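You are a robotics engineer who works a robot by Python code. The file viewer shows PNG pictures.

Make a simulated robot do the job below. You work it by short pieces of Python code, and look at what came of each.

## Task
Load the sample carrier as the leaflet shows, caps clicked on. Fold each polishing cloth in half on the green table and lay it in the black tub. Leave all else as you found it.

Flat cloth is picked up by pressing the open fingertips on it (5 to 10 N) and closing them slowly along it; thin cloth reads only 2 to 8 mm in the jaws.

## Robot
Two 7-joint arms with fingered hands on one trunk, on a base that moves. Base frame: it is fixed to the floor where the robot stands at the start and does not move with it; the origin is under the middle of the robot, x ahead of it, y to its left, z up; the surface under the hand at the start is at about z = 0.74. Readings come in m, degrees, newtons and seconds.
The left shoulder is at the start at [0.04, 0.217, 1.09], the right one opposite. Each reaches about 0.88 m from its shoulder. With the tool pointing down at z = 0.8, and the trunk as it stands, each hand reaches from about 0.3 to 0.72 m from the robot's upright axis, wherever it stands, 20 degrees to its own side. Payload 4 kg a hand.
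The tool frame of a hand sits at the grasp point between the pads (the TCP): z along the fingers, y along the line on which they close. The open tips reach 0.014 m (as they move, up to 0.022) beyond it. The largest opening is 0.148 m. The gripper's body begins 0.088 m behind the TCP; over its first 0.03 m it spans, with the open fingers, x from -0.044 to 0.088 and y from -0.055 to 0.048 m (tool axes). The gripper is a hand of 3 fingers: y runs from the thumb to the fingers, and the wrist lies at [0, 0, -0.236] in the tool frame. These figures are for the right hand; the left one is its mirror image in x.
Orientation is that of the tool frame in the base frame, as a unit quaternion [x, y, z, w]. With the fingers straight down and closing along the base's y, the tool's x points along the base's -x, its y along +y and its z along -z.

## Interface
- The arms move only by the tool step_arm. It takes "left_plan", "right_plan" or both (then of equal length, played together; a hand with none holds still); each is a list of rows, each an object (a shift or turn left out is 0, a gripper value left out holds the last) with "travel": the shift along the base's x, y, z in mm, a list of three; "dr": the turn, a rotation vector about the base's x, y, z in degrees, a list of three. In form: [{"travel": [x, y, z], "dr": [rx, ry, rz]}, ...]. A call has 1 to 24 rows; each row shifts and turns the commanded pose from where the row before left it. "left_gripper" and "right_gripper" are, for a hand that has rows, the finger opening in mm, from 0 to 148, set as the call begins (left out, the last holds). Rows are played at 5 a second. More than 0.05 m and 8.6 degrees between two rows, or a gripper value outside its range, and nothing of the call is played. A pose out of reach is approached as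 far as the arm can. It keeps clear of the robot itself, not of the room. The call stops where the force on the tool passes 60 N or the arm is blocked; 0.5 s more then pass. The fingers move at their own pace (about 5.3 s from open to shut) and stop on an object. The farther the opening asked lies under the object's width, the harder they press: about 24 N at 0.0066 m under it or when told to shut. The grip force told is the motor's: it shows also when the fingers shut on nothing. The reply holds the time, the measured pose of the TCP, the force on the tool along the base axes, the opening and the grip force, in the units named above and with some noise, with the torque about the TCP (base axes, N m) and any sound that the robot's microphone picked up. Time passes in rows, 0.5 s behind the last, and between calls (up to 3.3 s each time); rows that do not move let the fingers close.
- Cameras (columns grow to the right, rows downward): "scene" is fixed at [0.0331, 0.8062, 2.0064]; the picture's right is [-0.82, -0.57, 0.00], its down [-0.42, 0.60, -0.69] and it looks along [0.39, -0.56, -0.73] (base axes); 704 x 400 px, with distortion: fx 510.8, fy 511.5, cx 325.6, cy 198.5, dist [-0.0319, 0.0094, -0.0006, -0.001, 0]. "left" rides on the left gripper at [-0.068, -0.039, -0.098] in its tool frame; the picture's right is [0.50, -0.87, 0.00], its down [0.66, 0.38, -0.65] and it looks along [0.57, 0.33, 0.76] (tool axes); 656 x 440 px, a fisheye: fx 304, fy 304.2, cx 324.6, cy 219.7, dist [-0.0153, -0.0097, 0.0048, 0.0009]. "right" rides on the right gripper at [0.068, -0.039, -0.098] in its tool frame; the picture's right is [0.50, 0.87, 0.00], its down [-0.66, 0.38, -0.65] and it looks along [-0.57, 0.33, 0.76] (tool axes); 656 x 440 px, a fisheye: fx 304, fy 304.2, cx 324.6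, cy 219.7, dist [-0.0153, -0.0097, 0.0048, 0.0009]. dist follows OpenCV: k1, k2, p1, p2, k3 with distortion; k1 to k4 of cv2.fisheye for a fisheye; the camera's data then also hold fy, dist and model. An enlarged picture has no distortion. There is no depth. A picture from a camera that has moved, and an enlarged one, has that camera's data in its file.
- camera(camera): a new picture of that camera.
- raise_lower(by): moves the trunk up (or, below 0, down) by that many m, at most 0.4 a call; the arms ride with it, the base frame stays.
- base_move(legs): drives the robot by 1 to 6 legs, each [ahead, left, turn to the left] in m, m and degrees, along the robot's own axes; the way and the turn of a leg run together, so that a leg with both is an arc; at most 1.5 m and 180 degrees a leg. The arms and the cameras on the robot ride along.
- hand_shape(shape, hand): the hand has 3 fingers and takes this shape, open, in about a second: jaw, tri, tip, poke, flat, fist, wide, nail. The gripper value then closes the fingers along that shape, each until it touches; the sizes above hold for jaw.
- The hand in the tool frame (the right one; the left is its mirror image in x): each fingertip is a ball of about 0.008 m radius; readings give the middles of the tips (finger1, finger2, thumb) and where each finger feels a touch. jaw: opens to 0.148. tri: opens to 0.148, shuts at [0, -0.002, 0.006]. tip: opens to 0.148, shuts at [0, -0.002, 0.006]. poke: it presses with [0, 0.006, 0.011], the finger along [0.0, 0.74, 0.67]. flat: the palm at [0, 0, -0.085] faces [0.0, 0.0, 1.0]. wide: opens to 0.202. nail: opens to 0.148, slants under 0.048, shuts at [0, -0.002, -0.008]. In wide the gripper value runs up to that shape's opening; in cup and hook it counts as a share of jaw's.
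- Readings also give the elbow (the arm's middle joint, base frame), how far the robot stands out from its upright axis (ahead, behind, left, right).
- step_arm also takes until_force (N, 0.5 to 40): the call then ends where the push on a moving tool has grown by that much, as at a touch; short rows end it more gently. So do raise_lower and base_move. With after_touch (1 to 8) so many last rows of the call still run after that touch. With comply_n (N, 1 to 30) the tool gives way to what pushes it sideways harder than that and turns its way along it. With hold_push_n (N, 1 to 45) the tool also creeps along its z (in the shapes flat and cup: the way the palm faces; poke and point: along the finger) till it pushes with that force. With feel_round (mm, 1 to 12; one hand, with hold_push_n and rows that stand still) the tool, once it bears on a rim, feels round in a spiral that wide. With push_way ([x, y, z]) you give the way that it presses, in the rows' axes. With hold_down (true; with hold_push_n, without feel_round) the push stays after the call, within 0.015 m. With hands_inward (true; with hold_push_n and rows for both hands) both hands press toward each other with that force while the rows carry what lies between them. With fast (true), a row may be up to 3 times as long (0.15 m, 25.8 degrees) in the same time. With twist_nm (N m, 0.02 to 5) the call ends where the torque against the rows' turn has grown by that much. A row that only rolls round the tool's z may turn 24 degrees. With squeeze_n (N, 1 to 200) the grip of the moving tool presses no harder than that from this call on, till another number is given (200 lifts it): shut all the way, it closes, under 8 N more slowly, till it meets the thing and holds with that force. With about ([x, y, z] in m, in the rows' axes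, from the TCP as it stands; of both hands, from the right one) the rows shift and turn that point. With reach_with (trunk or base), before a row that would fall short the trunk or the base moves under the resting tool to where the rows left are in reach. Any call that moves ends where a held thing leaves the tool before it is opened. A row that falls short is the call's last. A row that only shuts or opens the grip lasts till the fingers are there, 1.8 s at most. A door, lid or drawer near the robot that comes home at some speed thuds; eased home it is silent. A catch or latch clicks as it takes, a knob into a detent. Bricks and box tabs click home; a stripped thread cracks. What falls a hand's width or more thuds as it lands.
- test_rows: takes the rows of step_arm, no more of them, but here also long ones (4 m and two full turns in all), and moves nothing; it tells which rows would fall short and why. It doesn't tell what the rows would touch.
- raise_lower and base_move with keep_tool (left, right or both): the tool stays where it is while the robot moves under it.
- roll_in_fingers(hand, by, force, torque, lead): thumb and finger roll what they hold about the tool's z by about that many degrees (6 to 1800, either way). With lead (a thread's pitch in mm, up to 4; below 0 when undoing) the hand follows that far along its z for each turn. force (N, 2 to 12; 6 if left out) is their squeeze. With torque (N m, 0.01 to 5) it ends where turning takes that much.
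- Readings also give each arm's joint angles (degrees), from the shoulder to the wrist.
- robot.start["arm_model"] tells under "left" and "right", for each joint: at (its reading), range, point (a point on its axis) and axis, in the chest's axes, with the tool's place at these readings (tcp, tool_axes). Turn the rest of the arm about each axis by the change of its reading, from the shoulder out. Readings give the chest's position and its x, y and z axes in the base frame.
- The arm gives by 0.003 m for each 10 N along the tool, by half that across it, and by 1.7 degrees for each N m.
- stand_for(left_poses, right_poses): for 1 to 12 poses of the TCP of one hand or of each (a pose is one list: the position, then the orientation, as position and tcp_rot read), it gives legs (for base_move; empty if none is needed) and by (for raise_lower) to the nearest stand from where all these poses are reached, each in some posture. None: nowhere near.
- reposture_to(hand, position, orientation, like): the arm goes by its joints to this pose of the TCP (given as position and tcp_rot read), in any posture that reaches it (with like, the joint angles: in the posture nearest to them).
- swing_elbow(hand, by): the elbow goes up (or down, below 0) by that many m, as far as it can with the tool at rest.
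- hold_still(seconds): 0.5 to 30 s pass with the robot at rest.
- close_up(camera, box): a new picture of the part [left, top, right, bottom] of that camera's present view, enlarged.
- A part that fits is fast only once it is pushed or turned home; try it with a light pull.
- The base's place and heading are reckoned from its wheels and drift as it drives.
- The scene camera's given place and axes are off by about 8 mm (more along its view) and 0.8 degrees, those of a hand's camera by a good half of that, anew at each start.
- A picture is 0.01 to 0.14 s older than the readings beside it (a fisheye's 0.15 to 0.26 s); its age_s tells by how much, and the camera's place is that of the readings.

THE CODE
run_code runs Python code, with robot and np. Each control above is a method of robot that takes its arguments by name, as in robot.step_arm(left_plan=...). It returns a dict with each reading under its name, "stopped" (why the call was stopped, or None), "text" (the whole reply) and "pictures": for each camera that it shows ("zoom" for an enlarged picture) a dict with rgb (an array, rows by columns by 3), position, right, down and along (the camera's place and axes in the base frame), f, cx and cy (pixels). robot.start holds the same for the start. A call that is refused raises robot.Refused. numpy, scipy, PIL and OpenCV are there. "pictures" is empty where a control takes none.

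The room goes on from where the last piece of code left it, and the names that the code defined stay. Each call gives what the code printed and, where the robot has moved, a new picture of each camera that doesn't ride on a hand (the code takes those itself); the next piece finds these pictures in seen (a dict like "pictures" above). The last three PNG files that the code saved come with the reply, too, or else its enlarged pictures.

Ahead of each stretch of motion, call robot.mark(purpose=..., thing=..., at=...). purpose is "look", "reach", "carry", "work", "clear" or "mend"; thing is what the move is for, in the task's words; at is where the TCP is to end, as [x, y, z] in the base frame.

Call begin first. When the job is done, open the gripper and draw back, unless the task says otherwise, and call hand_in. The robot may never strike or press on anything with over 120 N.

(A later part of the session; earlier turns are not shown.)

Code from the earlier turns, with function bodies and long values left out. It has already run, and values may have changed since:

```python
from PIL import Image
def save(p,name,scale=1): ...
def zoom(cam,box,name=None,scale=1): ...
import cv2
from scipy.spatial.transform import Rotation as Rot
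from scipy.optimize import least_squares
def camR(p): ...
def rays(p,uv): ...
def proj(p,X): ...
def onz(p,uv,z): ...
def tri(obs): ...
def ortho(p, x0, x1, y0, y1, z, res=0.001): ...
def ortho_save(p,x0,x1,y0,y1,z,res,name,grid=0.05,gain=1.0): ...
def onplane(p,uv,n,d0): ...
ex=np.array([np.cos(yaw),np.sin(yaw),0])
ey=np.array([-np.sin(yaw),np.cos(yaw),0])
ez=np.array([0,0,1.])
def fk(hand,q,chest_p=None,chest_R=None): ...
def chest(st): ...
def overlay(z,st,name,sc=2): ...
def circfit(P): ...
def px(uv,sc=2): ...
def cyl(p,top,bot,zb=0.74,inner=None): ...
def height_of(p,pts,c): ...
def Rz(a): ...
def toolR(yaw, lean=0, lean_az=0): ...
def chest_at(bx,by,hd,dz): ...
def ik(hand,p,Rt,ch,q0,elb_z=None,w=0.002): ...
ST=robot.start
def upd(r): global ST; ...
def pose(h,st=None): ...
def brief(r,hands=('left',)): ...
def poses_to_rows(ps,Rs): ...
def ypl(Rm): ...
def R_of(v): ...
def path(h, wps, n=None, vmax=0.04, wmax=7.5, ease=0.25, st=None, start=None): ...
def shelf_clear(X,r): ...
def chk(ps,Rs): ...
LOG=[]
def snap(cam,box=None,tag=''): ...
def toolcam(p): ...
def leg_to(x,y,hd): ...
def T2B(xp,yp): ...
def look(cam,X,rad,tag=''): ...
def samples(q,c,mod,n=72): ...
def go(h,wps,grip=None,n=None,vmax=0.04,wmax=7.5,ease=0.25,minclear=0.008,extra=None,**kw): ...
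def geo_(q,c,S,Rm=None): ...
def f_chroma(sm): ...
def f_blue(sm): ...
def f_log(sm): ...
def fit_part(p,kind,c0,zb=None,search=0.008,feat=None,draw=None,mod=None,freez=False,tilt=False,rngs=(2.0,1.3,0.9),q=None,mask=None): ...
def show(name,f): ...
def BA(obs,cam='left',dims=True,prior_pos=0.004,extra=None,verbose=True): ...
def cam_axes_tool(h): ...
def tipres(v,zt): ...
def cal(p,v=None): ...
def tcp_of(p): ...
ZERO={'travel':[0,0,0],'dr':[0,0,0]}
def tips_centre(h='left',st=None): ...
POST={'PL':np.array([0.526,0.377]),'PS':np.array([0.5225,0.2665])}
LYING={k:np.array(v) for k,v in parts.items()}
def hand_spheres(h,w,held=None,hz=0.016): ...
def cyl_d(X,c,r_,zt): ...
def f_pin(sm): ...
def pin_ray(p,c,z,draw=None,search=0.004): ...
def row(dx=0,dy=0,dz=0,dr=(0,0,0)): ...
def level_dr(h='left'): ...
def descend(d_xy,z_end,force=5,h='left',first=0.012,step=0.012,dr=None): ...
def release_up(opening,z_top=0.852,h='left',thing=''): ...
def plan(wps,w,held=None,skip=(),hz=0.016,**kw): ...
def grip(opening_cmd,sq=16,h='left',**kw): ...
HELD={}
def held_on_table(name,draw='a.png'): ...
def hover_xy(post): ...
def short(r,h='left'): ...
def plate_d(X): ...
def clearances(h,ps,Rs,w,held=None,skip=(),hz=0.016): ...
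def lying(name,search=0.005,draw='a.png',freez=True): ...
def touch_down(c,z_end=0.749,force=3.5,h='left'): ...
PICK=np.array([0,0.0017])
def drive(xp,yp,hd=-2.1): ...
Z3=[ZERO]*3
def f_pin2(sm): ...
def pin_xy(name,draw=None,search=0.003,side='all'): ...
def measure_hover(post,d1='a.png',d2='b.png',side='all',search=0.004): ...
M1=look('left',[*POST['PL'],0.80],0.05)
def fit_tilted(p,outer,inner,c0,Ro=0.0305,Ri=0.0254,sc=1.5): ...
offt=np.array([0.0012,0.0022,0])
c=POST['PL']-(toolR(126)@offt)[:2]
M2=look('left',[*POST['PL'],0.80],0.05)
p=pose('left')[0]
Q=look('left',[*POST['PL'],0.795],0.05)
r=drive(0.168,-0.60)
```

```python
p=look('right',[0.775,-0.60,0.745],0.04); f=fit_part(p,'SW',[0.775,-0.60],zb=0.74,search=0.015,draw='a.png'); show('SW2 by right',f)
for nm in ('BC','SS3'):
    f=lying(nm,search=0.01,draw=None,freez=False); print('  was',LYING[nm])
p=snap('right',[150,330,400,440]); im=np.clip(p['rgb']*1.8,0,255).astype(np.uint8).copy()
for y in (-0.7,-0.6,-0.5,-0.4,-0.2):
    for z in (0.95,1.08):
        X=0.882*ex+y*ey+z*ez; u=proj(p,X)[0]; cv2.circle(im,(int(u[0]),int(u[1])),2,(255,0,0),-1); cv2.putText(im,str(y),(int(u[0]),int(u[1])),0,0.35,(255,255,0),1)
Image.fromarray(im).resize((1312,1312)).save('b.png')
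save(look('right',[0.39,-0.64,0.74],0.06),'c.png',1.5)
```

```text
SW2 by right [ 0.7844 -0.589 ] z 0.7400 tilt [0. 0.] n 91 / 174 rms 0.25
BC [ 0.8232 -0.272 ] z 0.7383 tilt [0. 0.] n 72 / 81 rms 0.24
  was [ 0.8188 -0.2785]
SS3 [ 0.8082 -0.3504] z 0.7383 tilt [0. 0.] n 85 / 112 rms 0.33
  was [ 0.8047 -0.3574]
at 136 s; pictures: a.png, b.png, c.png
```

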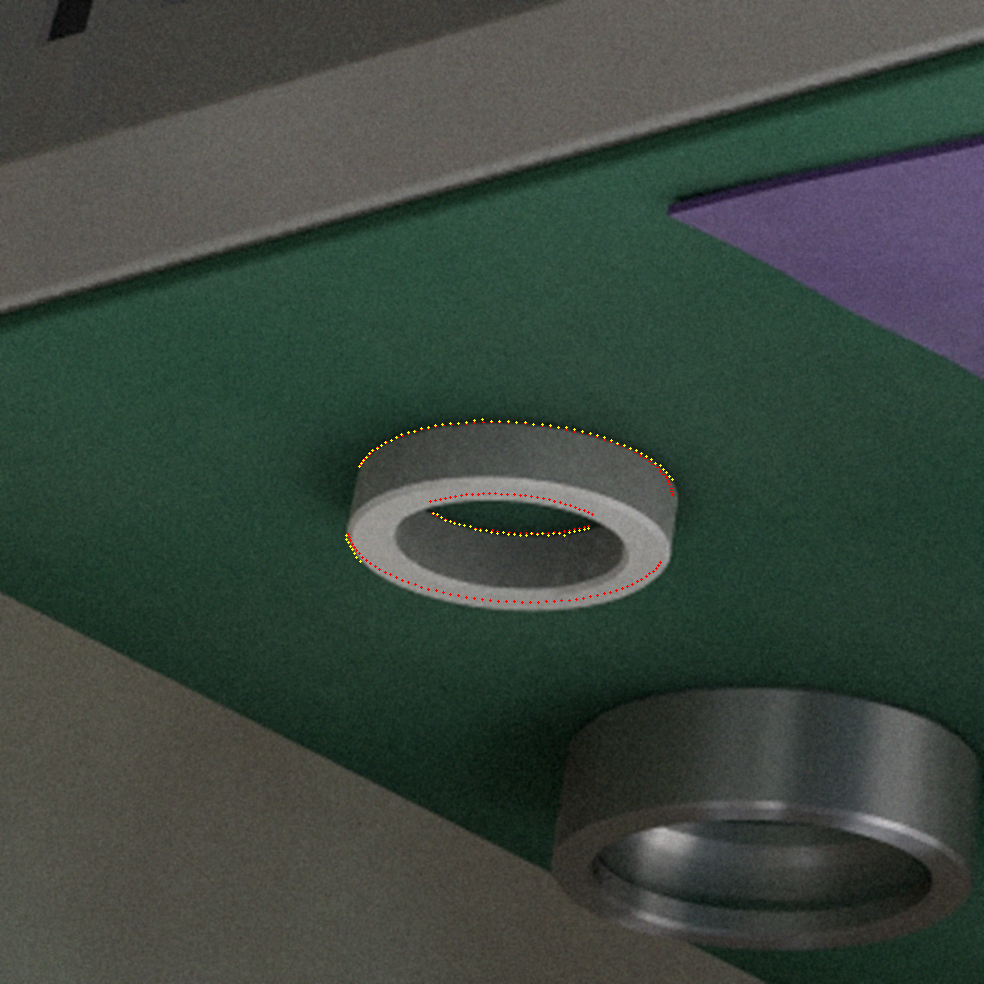

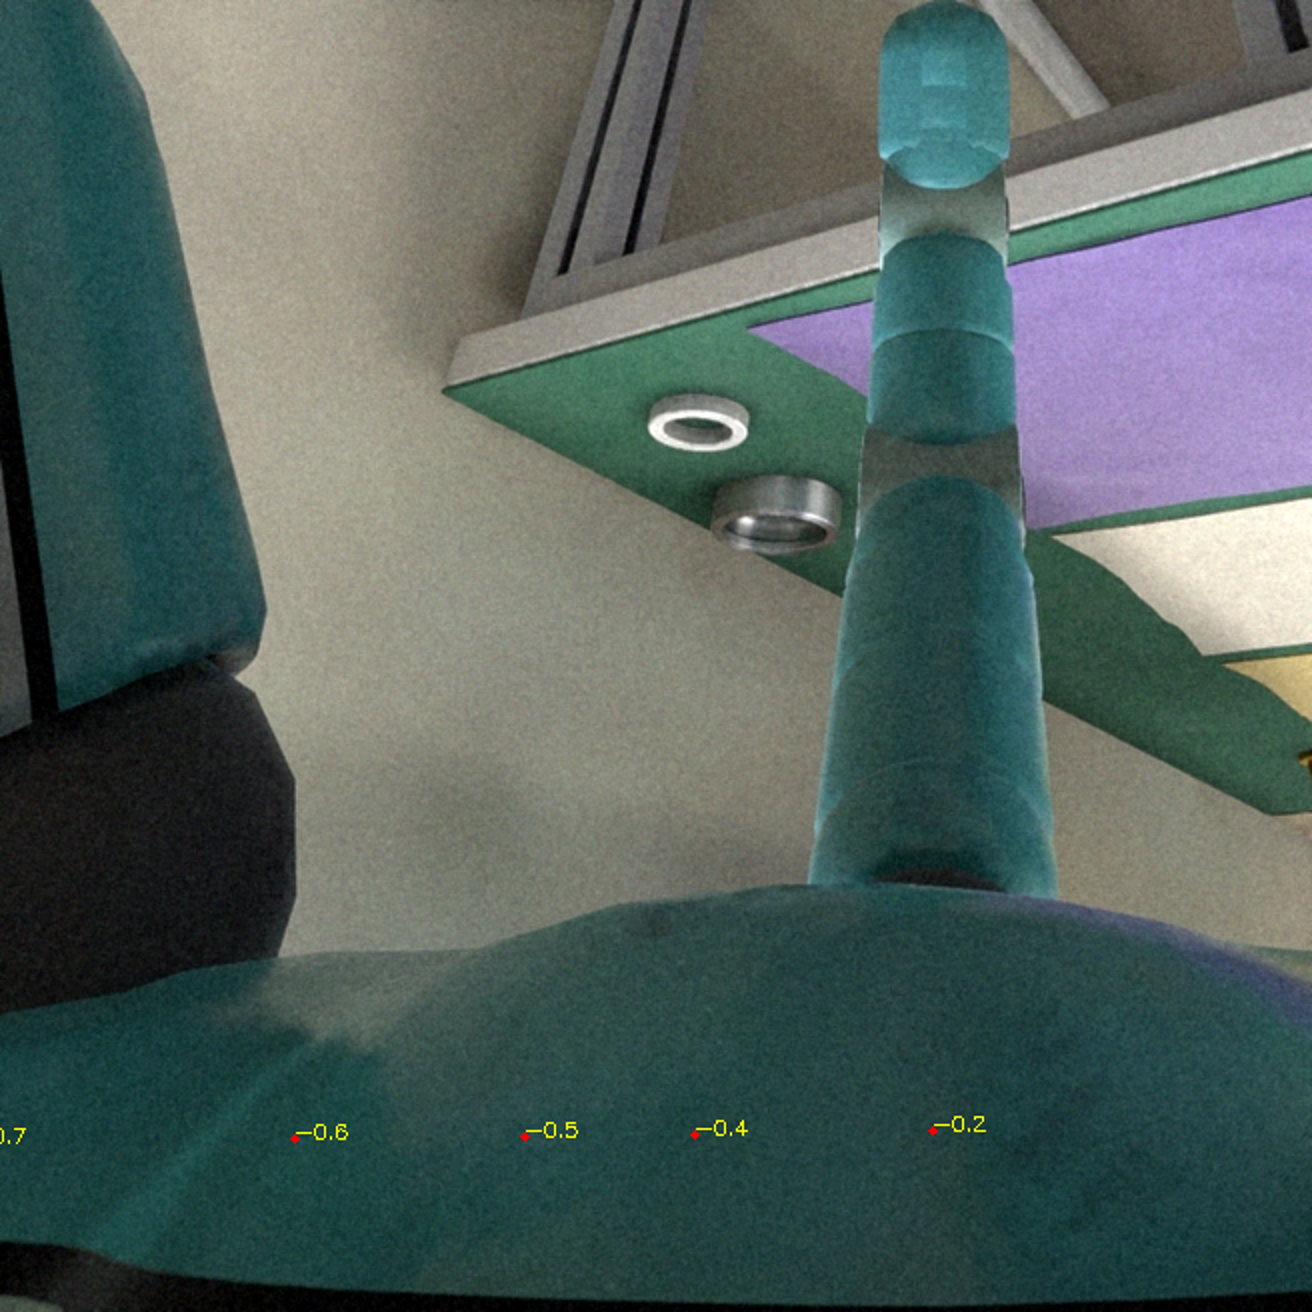

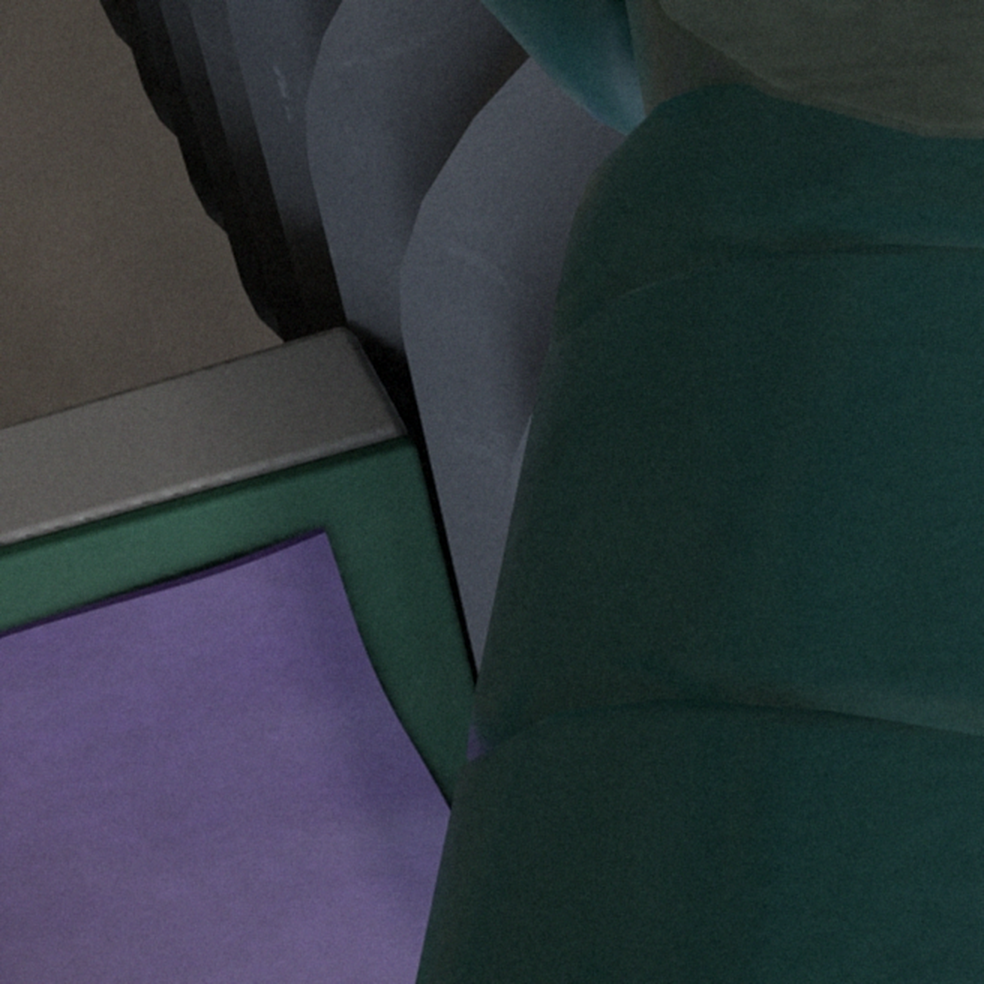

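```python
pc=LOG[-1]; X=onz(cal(pc),px([[412,440],[327,535]],1.5),0.74); print(X, X@ex, np.r_[ST['robot x, y, heading'][:2],0]@ex+0.224)
for k in ('BC','SS3','LS3'): LYING[k]=LYING[k]+[0.004,0.006]
LYING['LS3']=np.array([0.812,-0.487]); LYING['SW2']=np.array([0.780,-0.592])
c=LYING['SW2']+PICK
wps=[[0.525,-0.17,0.83,148,6,0],[0.585,-0.36,0.782,148,10,0],[0.70,-0.535,0.773,148,4,0],[c[0]-0.012,c[1]+0.004,0.771,148,0,0],[*c,0.766,148,0,0]]
cl=plan(wps,0.056,n=22,ease=0.2)
assert all(v[0]>0.006 for k,v in cl.items())
robot.mark(purpose='reach',thing='second small spacer',at=[*c,0.755])
r=go('left',wps,n=22,ease=0.2,extra=Z3[:2]); short(r)
f=lying('SW2',search=0.012,draw='b.png')
```

```text
[[ 0.392  -0.6451  0.74  ]
 [ 0.408  -0.6258  0.74  ]] [0.4154 0.4306] 0.39701971451346496
22 rows {'shelf': (0.0218, 0.0), 'wall': (0.0289, 22.0), 'table': (0.0127, 22.0), 'SW2': (0.0099, 21.8)}
rows 24 clear 0.022
t 142.0 | p [0.7797, -0.5905, 0.7652] ypl [148.2   0.2  -0.3] F [0.4, -0.5, 0.2] w 0.0551 g 0.0 | elbow [0.562, -0.408, 0.977] q [88.5, 3.0, -79.6, 47.9, -138.1, 118.3, 64.6] chest z 0.9798 base [0.1513, -0.5954, -2.0] []
SW2 [ 0.7784 -0.5916] z 0.7376 tilt [0. 0.] n 212 / 212 rms 0.14
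at 142 s; pictures: scene, b.png
```

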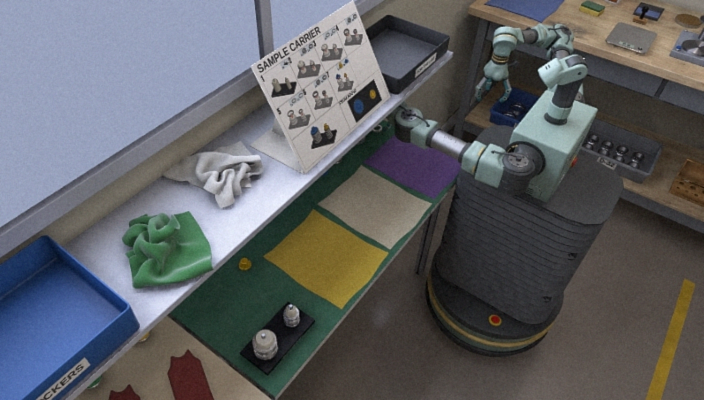

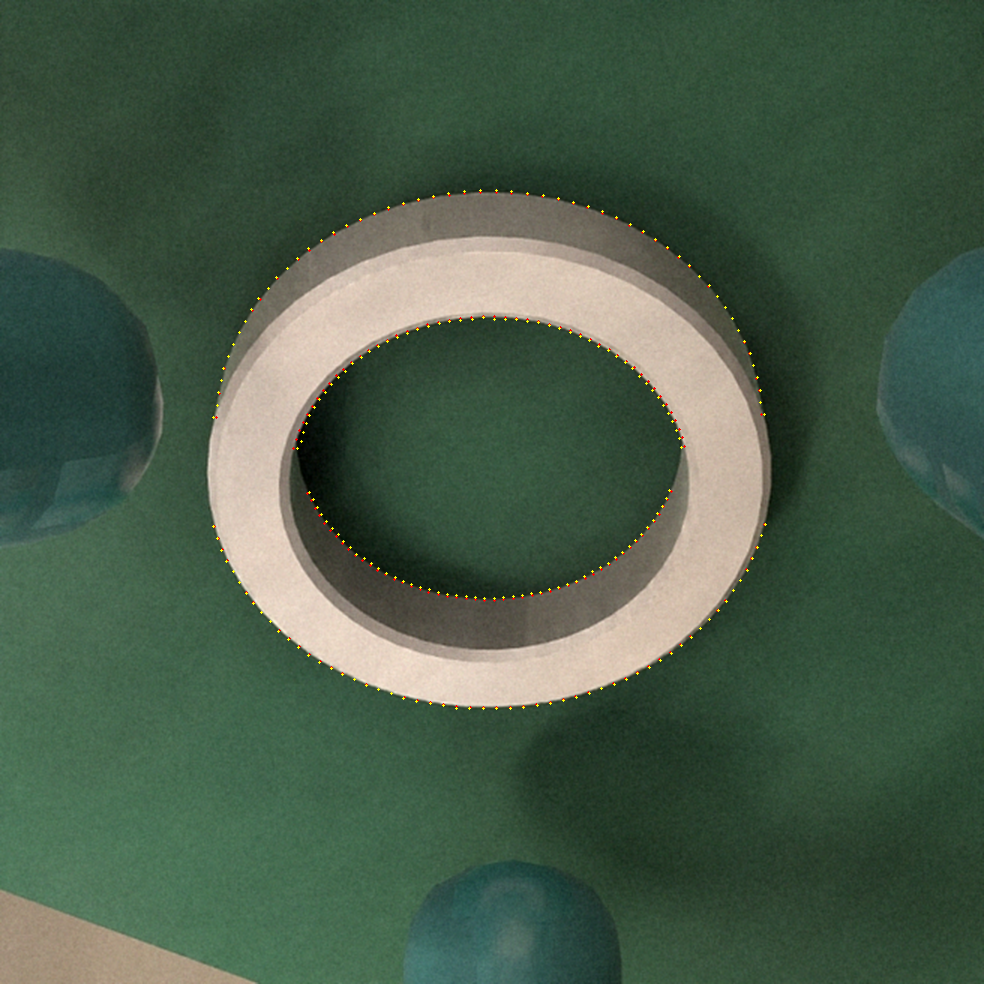

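```python
r=touch_down(f['c']+PICK+[0.0003,0.0003]); short(r)
r=grip(20,sq=9); short(r); f=held_on_table('SW2'); LYING.pop('SW2')
assert all(t is not None for t in r['left_touch'])
save(look('left',[*LYING['LS3'],0.745],0.05),'b.png',1.0)
wps=[[0.765,-0.583,0.774,148,2,0],[0.68,-0.51,0.778,148,7,0],[0.57,-0.33,0.79,148,12,0],[0.52,-0.12,0.84,148,4,0],[0.514,0.062,0.856,148,0,0]]
cl=plan(wps,0.042,'SW',n=24,ease=0.2,hz=0.018)
assert all(v[0]>0.006 for k,v in cl.items() if k!='table')
robot.mark(purpose='carry',thing='second small spacer onto the small post',at=[0.523,0.26,0.856])
r=go('left',wps,n=24,ease=0.2); short(r)
r=drive(0.170,-0.405); print(r.get('left_touch'))
save(look('left',[*POST['PS'],0.82],0.05),'c.png',1.5)
```

```text
t 143.6 | p [0.7786, -0.5886, 0.7548] ypl [148.2  -0.2   0.1] F [0.3, -0.1, -0.1] w 0.0559 g 0.1 | elbow [0.562, -0.408, 0.971] q [87.7, 3.1, -80.1, 48.0, -138.1, 117.8, 64.9] chest z 0.9797 base [0.1513, -0.5954, -2.0] ["stopped in row 5 (left hand): the force on the tool changed by as much as was asked; the commanded pose now lies on the row's line, as far along as the tool got"]
t 144.6 | p [0.7783, -0.5897, 0.7553] ypl [148.2  -0.1   0.1] F [0.3, -2.3, 2.2] w 0.0355 g 9.4 | elbow [0.562, -0.409, 0.971] q [87.7, 2.9, -80.1, 47.8, -138.1, 117.8, 64.9] chest z 0.9798 base [0.1513, -0.5955, -2.0] []
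SW2 [ 0.7791 -0.593 ] z 0.7375 tilt [0. 0.] n 183 / 210 rms 0.17
in the tool frame [0.0025 0.0024 0.0178] tips (array([0.0006, 0.0012]), np.float64(0.02563886348015309), array([0.0065, 0.0062, 0.0052])) touch [[-0.019, 0.0093, 0.0078], [0.0177, 0.0109, 0.0073], [0.0011, -0.019, 0.0089]]
24 rows {'shelf': (0.0197, 8.8), 'table': (-0.0016, 0.0)}
rows 24 clear 0.020
t 145.8 | p [0.7403, -0.5658, 0.7752] ypl [147.7   4.1   0.1] F [0.3, -0.3, -0.4] w 0.0226 g 9.6 | elbow [0.56, -0.339, 0.971] q [87.5, 13.9, -78.8, 73.6, -140.3, 120.3, 77.3] chest z 0.9798 base [0.1513, -0.5954, -2.0] ['stopped in row 4 (left hand): the held thing left the tool; the commanded pose is now the measured one']
leg [-0.0029, 0.1845, -0.1]
t 147.8 | p [0.7448, -0.3866, 0.7754] ypl [147.6   4.1   0. ] F [-0.1, -0.1, 0.6] w 0.0207 g 0.0 | elbow [0.565, -0.16, 0.971] q [87.5, 13.9, -78.8, 73.5, -140.3, 120.3, 77.2] chest z 0.9798 base [0.1538, -0.4164, -2.3] []
None
at 148 s; pictures: scene, a.png, b.png, c.png
```

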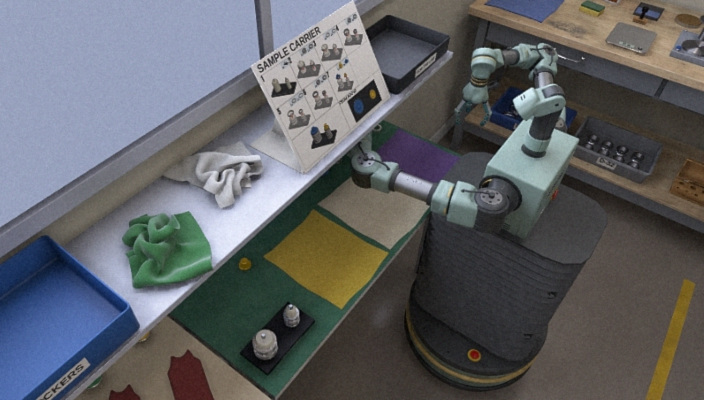

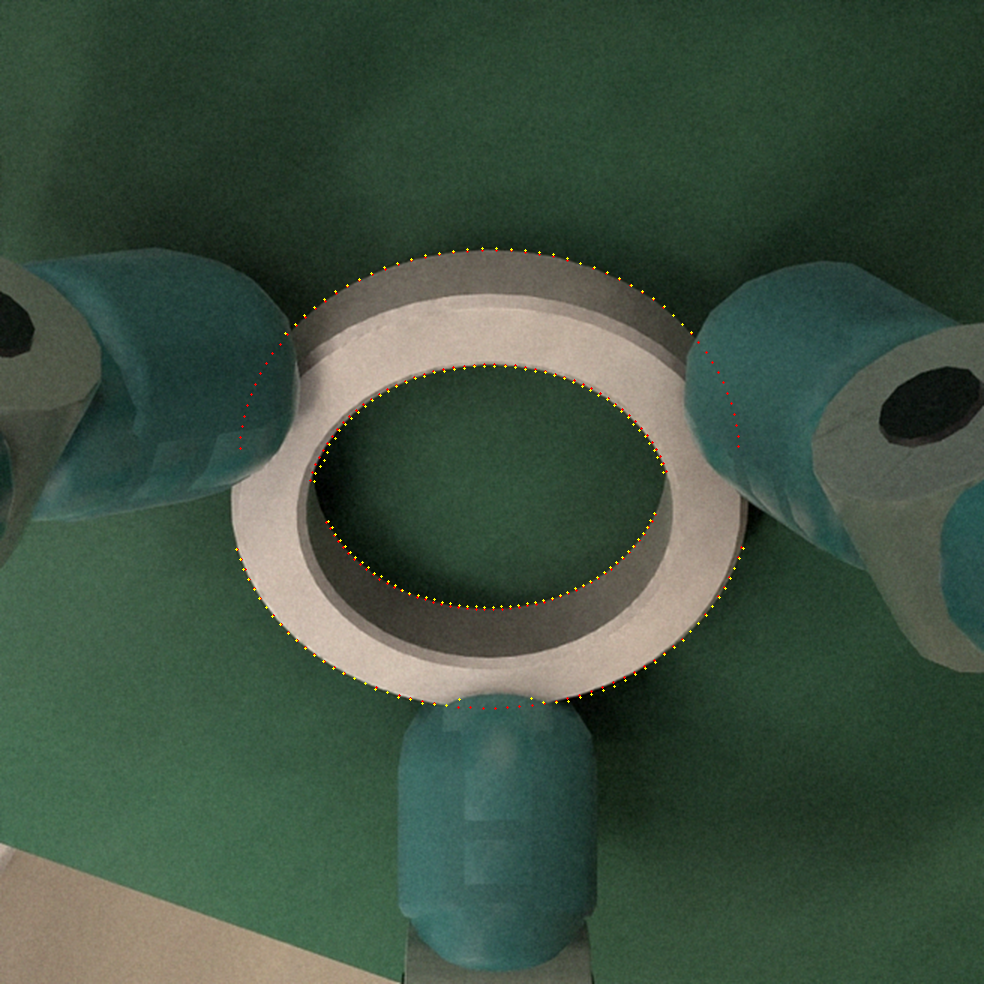

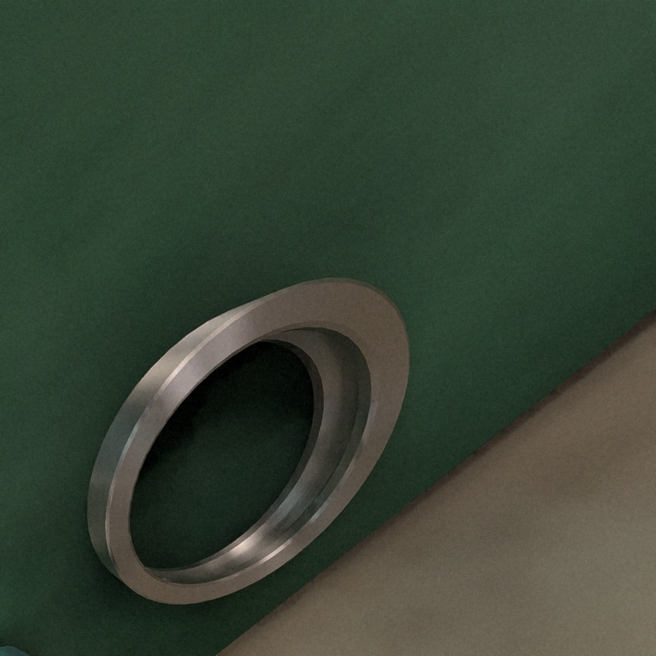

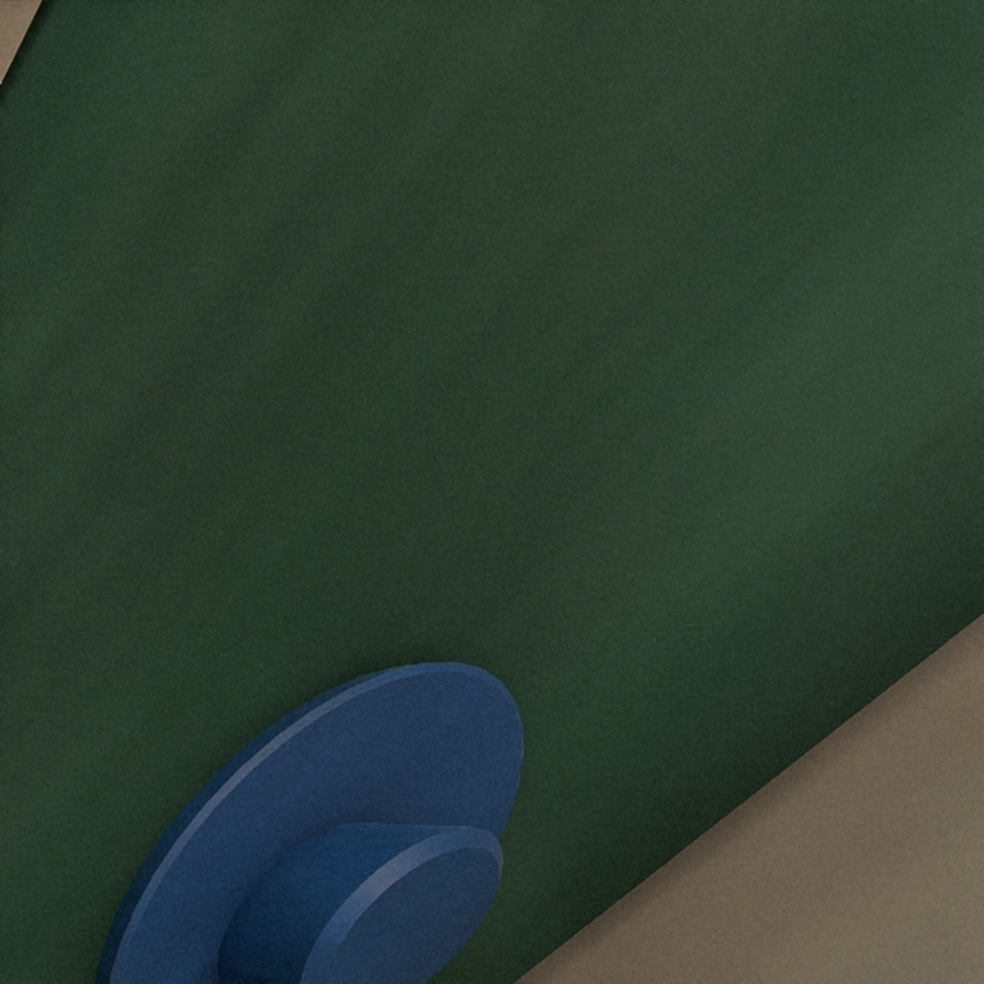

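```python
_go=go
def go(*a,**k):
    r=_go(*a,**k)
    if r['stopped'] and 'until_force' not in k:
        short(r,a[0]); raise RuntimeError('stopped: '+str(r['stopped']))
    return r
save(snap('left'),'a.png',2); save(snap('scene',[350,105,420,150]),'b.png',1.5); save(snap('right'),'c.png',1.5)
```

```text
at 148 s; pictures: a.png, b.png, c.png
```

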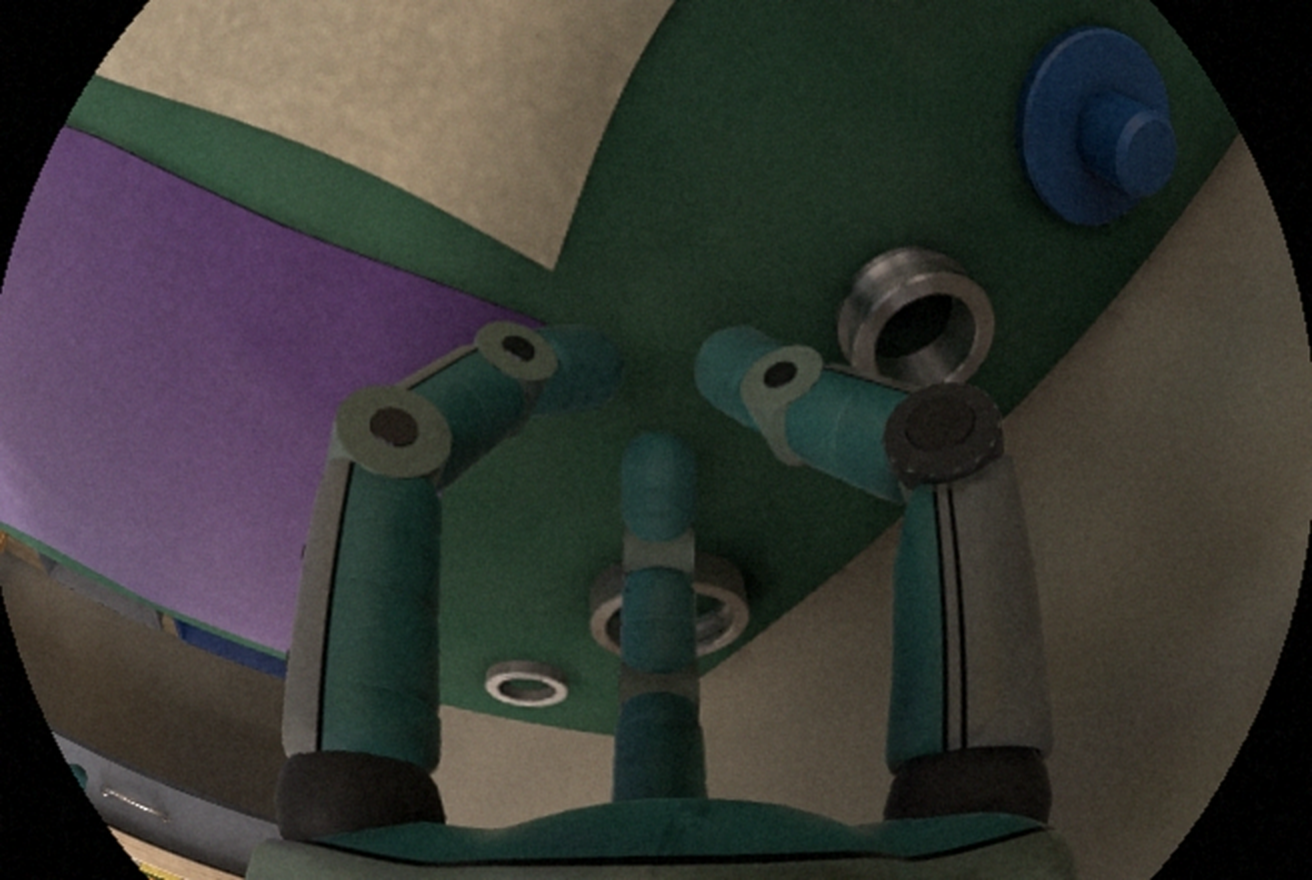

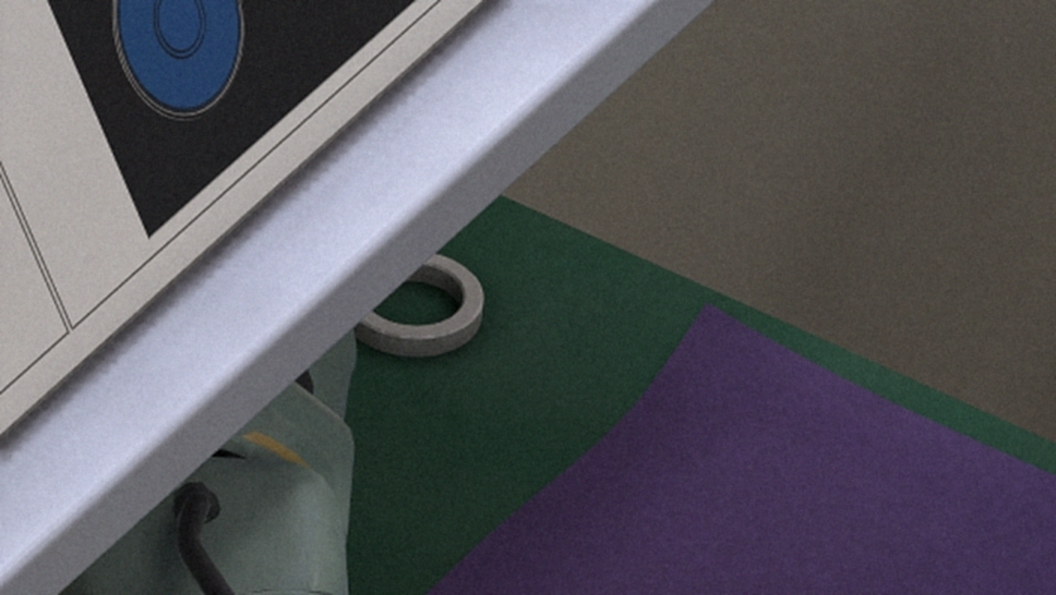

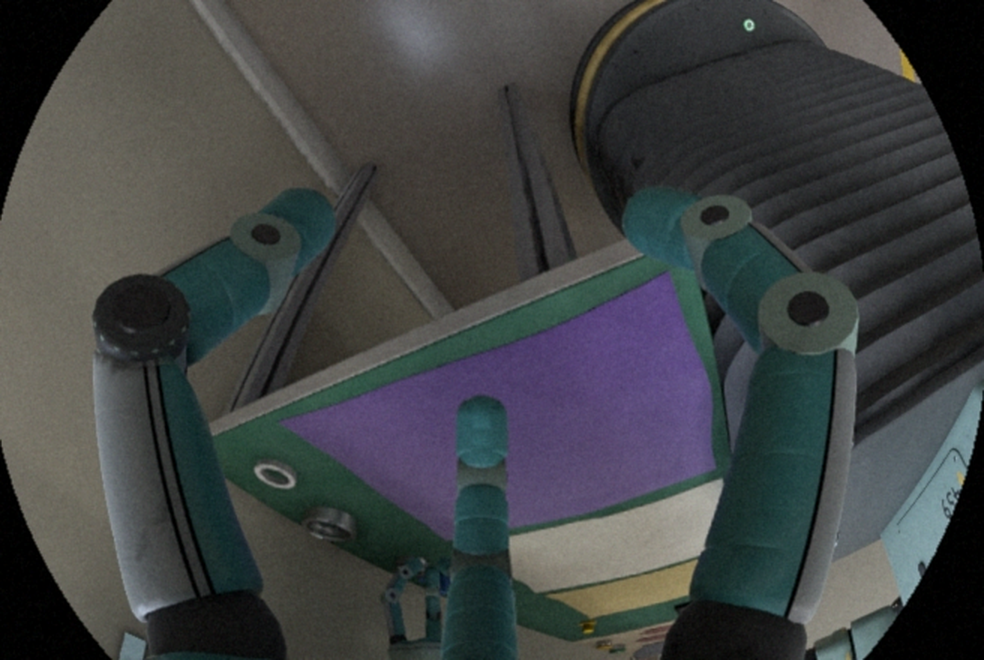

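```python
for nm in ('SS3','BC'):
    f=lying(nm,search=0.01,draw=None,freez=False); print('  was',LYING[nm])
LYING['SW2']=np.array([0.779,-0.593])
robot.mark(purpose='mend',thing='second small spacer',at=[0.779,-0.591,0.755])
r=drive(0.171,-0.592)
f=lying('SW2',search=0.012,draw='a.png',freez=False); LYING['SW2']=f['c']
c=f['c']+PICK+[0.0003,0.0003]
wps=[[c[0]-0.01,c[1]+0.006,0.773,148,1,0],[*c,0.762,148,0,0]]
cl=plan(wps,0.054,n=7)
r=go('left',wps,grip=54,n=7,extra=Z3[:2]); short(r)
f=lying('SW2',search=0.004,draw='b.png')
```

```text
SS3 [ 0.8054 -0.351 ] z 0.7383 tilt [0. 0.] n 156 / 192 rms 0.23
  was [ 0.8087 -0.3514]
BC [ 0.8193 -0.2716] z 0.7383 tilt [0. 0.] n 81 / 81 rms 0.21
  was [ 0.8228 -0.2725]
leg [0.0024, -0.1815, 0.2]
t 149.8 | p [0.7378, -0.5651, 0.7754] ypl [147.6   4.    0.3] F [-0.1, -0.4, 0.3] w 0.0207 g 0.1 | elbow [0.558, -0.337, 0.971] q [87.5, 13.9, -78.9, 73.5, -140.3, 120.3, 77.2] chest z 0.9798 base [0.1418, -0.5979, -2.3] []
SW2 [ 0.7806 -0.5958] z 0.7383 tilt [0. 0.] n 134 / 206 rms 0.19
7 rows {'shelf': (0.0241, 0.5), 'wall': (0.0278, 7.0), 'table': (0.0087, 7.0), 'SW2': (0.0067, 7.0)}
rows 9 clear 0.024
t 151.6 | p [0.7817, -0.5924, 0.7617] ypl [148.    0.1  -0.1] F [0.0, -0.1, 0.2] w 0.0544 g 0.1 | elbow [0.56, -0.415, 0.978] q [88.8, 1.6, -80.7, 44.7, -136.7, 116.9, 63.7] chest z 0.9798 base [0.1418, -0.5978, -2.3] []
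SW2 [ 0.7812 -0.5929] z 0.7374 tilt [0. 0.] n 212 / 212 rms 0.15
at 152 s; pictures: scene, a.png, b.png
```

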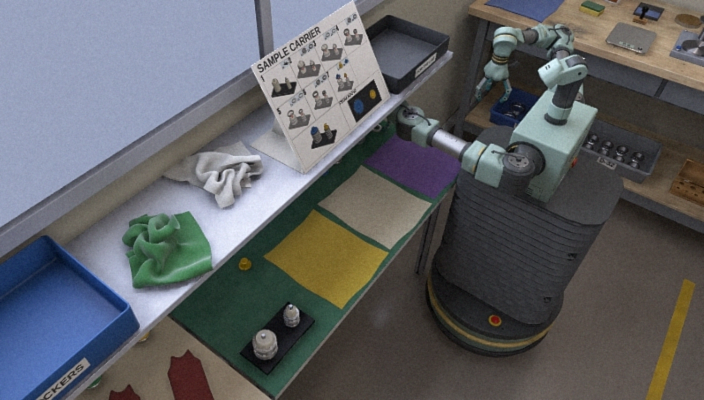

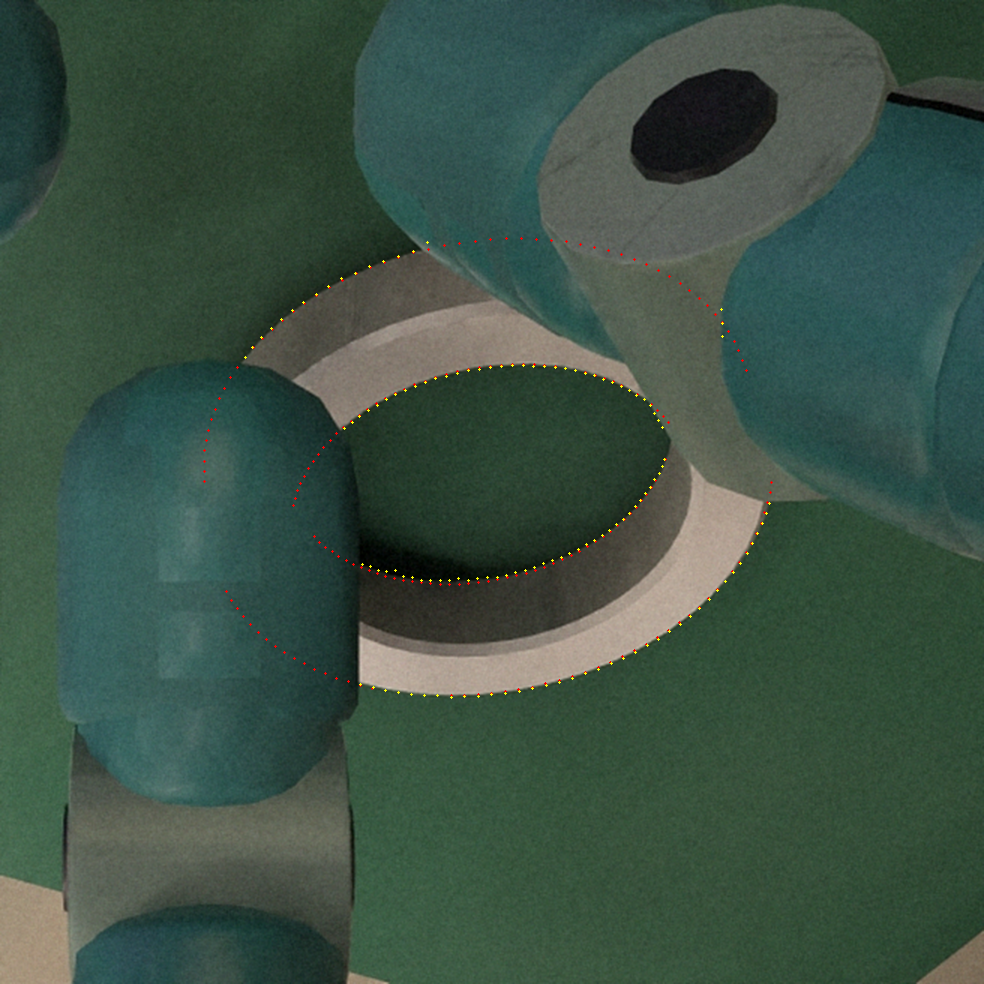

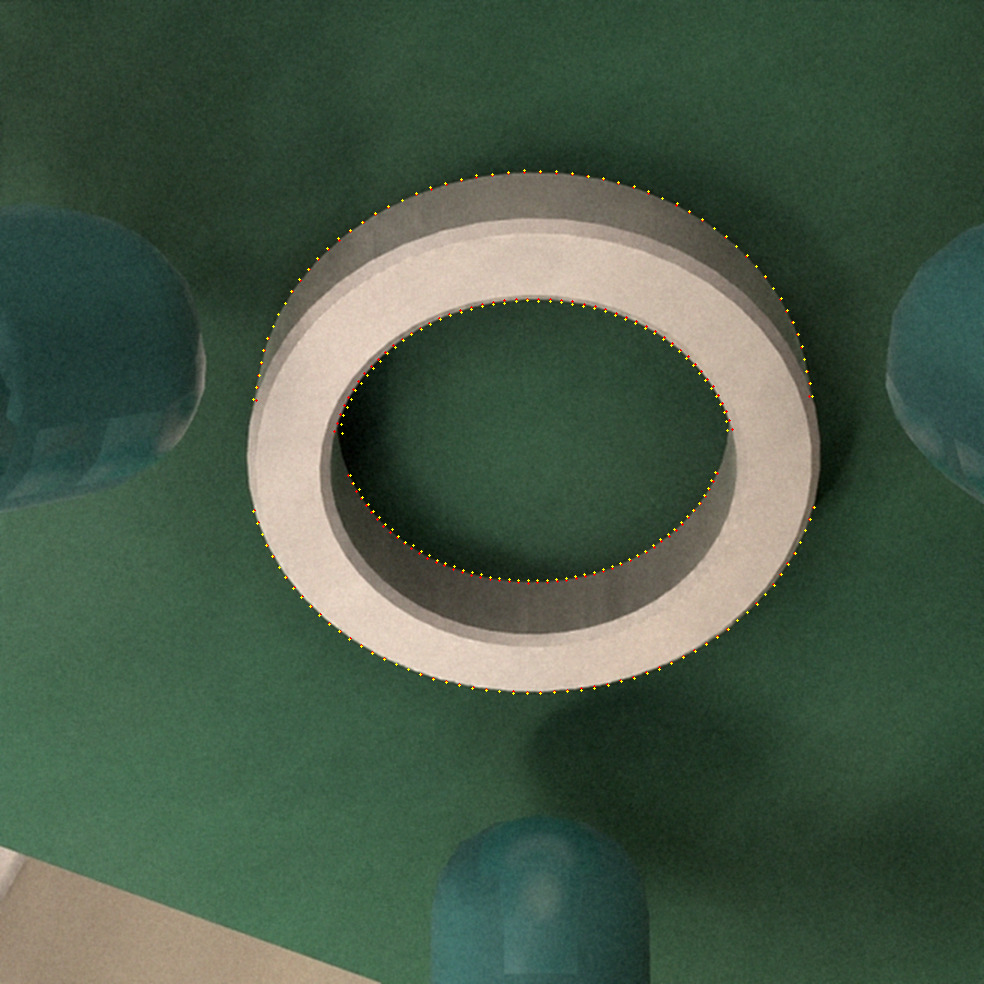

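```python
p=pose('left')[0]; d=f['c']+[-0.0007,0.0028]-p[:2]
r=upd(robot.step_arm(left_plan=[row(d[0],d[1],-0.003),row(0,0,-0.003),row(0,0,0.7532-p[2]+0.006),ZERO],until_force=14)); short(r); print(r.get('left_touch'))
r=upd(robot.step_arm(left_plan=[ZERO,ZERO],left_gripper=25,squeeze_n=8,hold_push_n=7)); short(r); f=held_on_table('SW2')
```

```text
t 152.8 | p [0.7801, -0.5908, 0.7546] ypl [148.   -0.1  -0.2] F [0.1, -0.2, 3.2] w 0.0548 g 0.2 | elbow [0.56, -0.413, 0.973] q [88.0, 2.1, -80.7, 45.6, -136.7, 116.4, 64.3] chest z 0.9798 base [0.1418, -0.5978, -2.3] []
[[-0.0302, 0.0167, 0.015], None, None]
t 154.0 | p [0.7795, -0.5909, 0.7544] ypl [148.   -0.1  -0.2] F [-2.4, 0.5, 5.2] w 0.037 g 8.5 | elbow [0.56, -0.412, 0.972] q [87.9, 2.1, -80.7, 45.7, -136.7, 116.4, 64.4] chest z 0.9798 base [0.1418, -0.5978, -2.3] []
SW2 [ 0.779  -0.5935] z 0.7377 tilt [0. 0.] n 182 / 210 rms 0.18
in the tool frame [0.0008 0.0025 0.0167] tips (array([-0.0013,  0.002 ]), np.float64(0.02574550646178105), array([0.0055, 0.0043, 0.0063])) touch [[-0.0197, 0.0112, 0.0078], [0.0177, 0.0097, 0.0068], [0.0002, -0.019, 0.0076]]
at 154 s; pictures: scene, a.png
```

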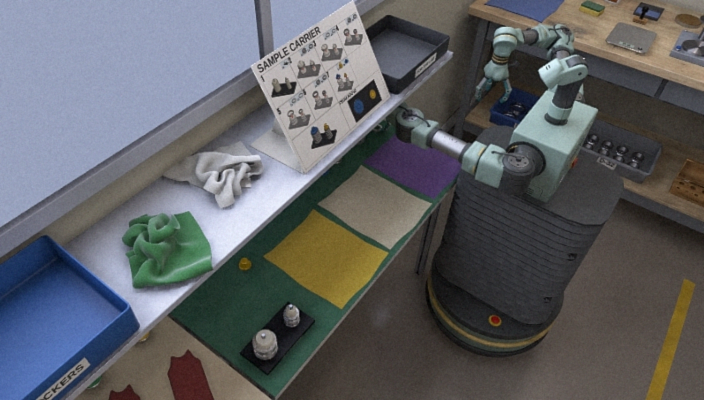

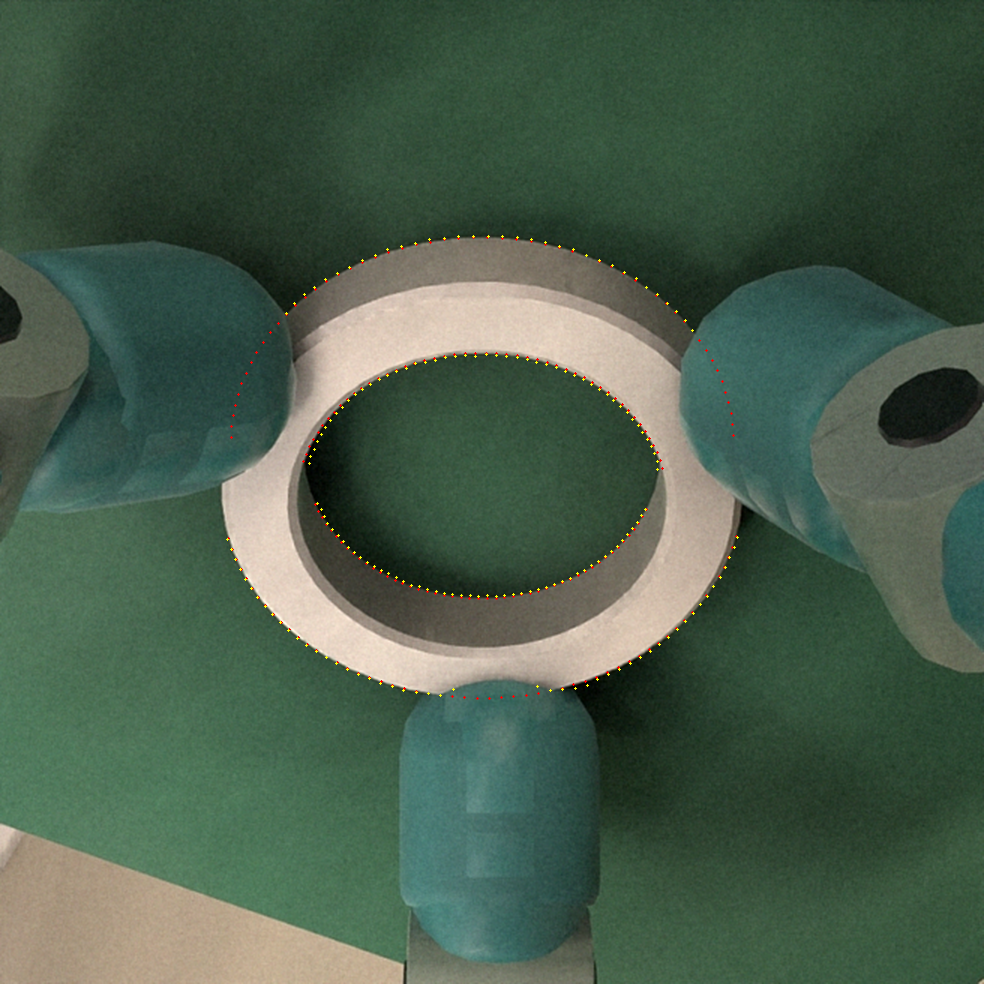

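```python
robot.mark(purpose='carry',thing='second small spacer onto the small post',at=[0.523,0.26,0.856])
r=upd(robot.step_arm(left_plan=[row(0,0,0.003),row(0,0,0.006),row(0,0,0.007)])); short(r); print(r.get('left_touch'))
t,Rm=pose('left'); X=t+Rm@HELD['off']; p=look('left',X,0.037); t,Rm=tcp_of(p)
f=fit_part(p,'SW',X[:2],zb=X[2],search=0.002,freez=True,tilt=True,draw='a.png'); show('held',f); print((np.r_[f['c'],f['z']]-t)@Rm)
```

```text
t 155.0 | p [0.7802, -0.5908, 0.7674] ypl [148.    0.1  -0.1] F [0.3, 0.0, -0.8] w 0.0366 g 7.8 | elbow [0.56, -0.412, 0.981] q [89.4, 2.1, -81.0, 45.8, -136.3, 117.5, 64.0] chest z 0.9798 base [0.1419, -0.5978, -2.3] []
[[-0.0195, 0.0108, 0.0072], [0.0177, 0.0099, 0.0068], [0.0, -0.0196, 0.0081]]
held [ 0.7797 -0.593 ] z 0.7506 tilt [-0.2  1.3] n 184 / 212 rms 0.13
[0.0007 0.0021 0.0167]
at 155 s; pictures: scene, a.png
```

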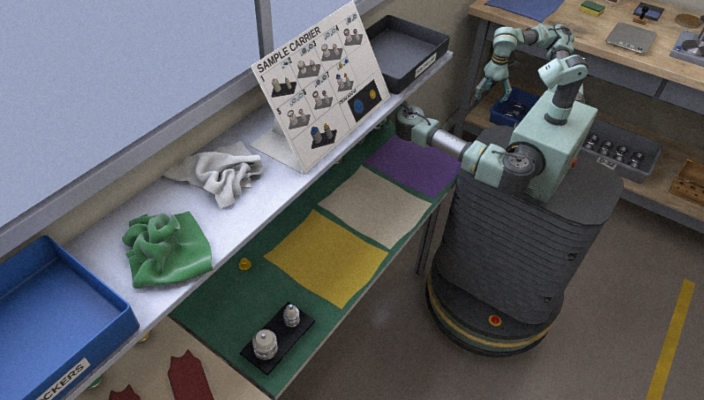

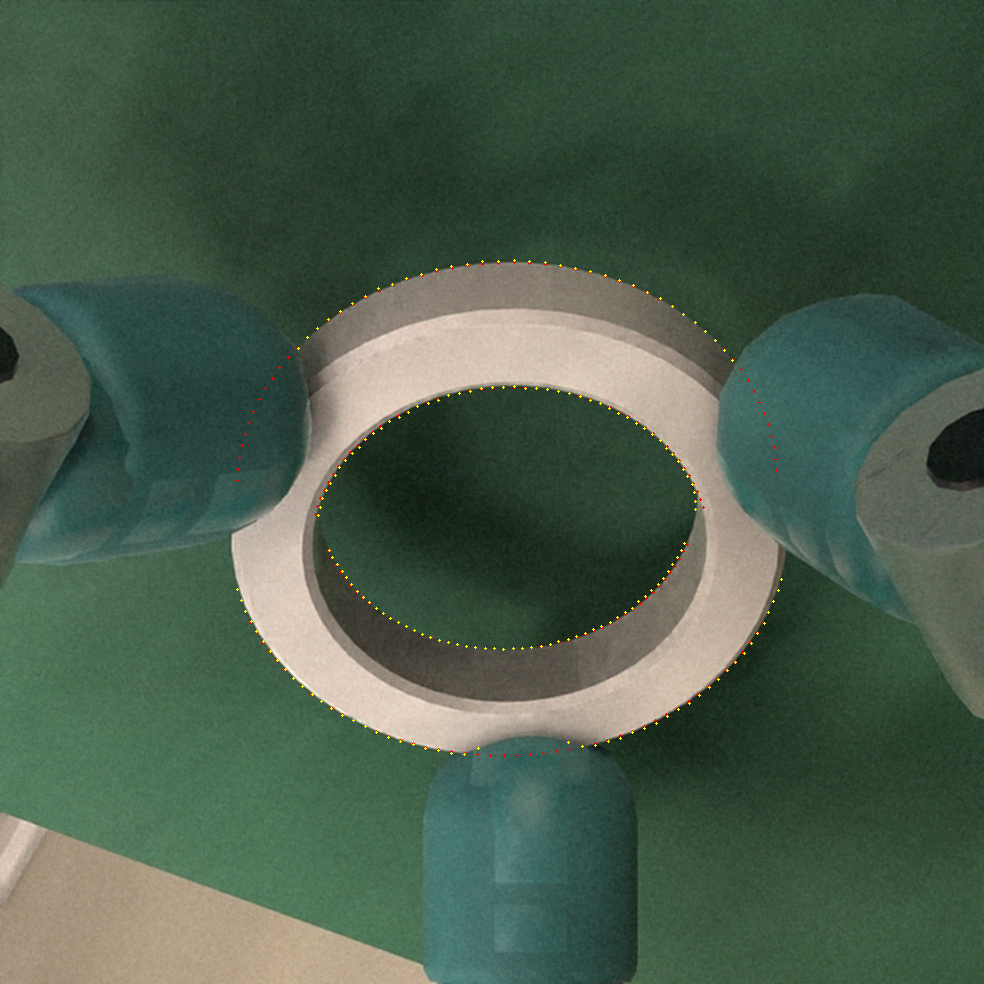

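```python
HELD['off']=np.array([0.0007,0.0022,0.0167])
wps=[[0.755,-0.572,0.775,148,2,0],[0.68,-0.50,0.778,148,7,0],[0.57,-0.33,0.79,148,12,0],[0.52,-0.12,0.84,148,4,0],[0.513,0.080,0.854,148,0,0]]
cl=plan(wps,0.042,'SW',n=24,ease=0.2,hz=0.017)
assert all(v[0]>0.006 for k,v in cl.items() if k!='table')
r=go('left',wps,n=24,ease=0.2); short(r)
r=drive(0.170,-0.403); print(r.get('left_touch')); assert not r['stopped']
r=upd(robot.hold_still(seconds=0.5))
POST['PS']=POST['PS']+[0.001,0.006]; POST['PL']=POST['PL']+[0.001,0.006]
f,g,d=measure_hover('PS',search=0.008)
```

```text
24 rows {'shelf': (0.0198, 8.5), 'wall': (0.029, 0.0), 'table': (0.0115, 0.0), 'SW2': (0.0041, 0.0)}
Traceback (most recent call last):
  File "code69", line 5, in <module>
    assert all(v[0]>0.006 for k,v in cl.items() if k!='table')
           ~~~^^^^^^^^^^^^^^^^^^^^^^^^^^^^^^^^^^^^^^^^^^^^^^^^
AssertionError
at 155 s; pictures: none, as the robot has not moved
```

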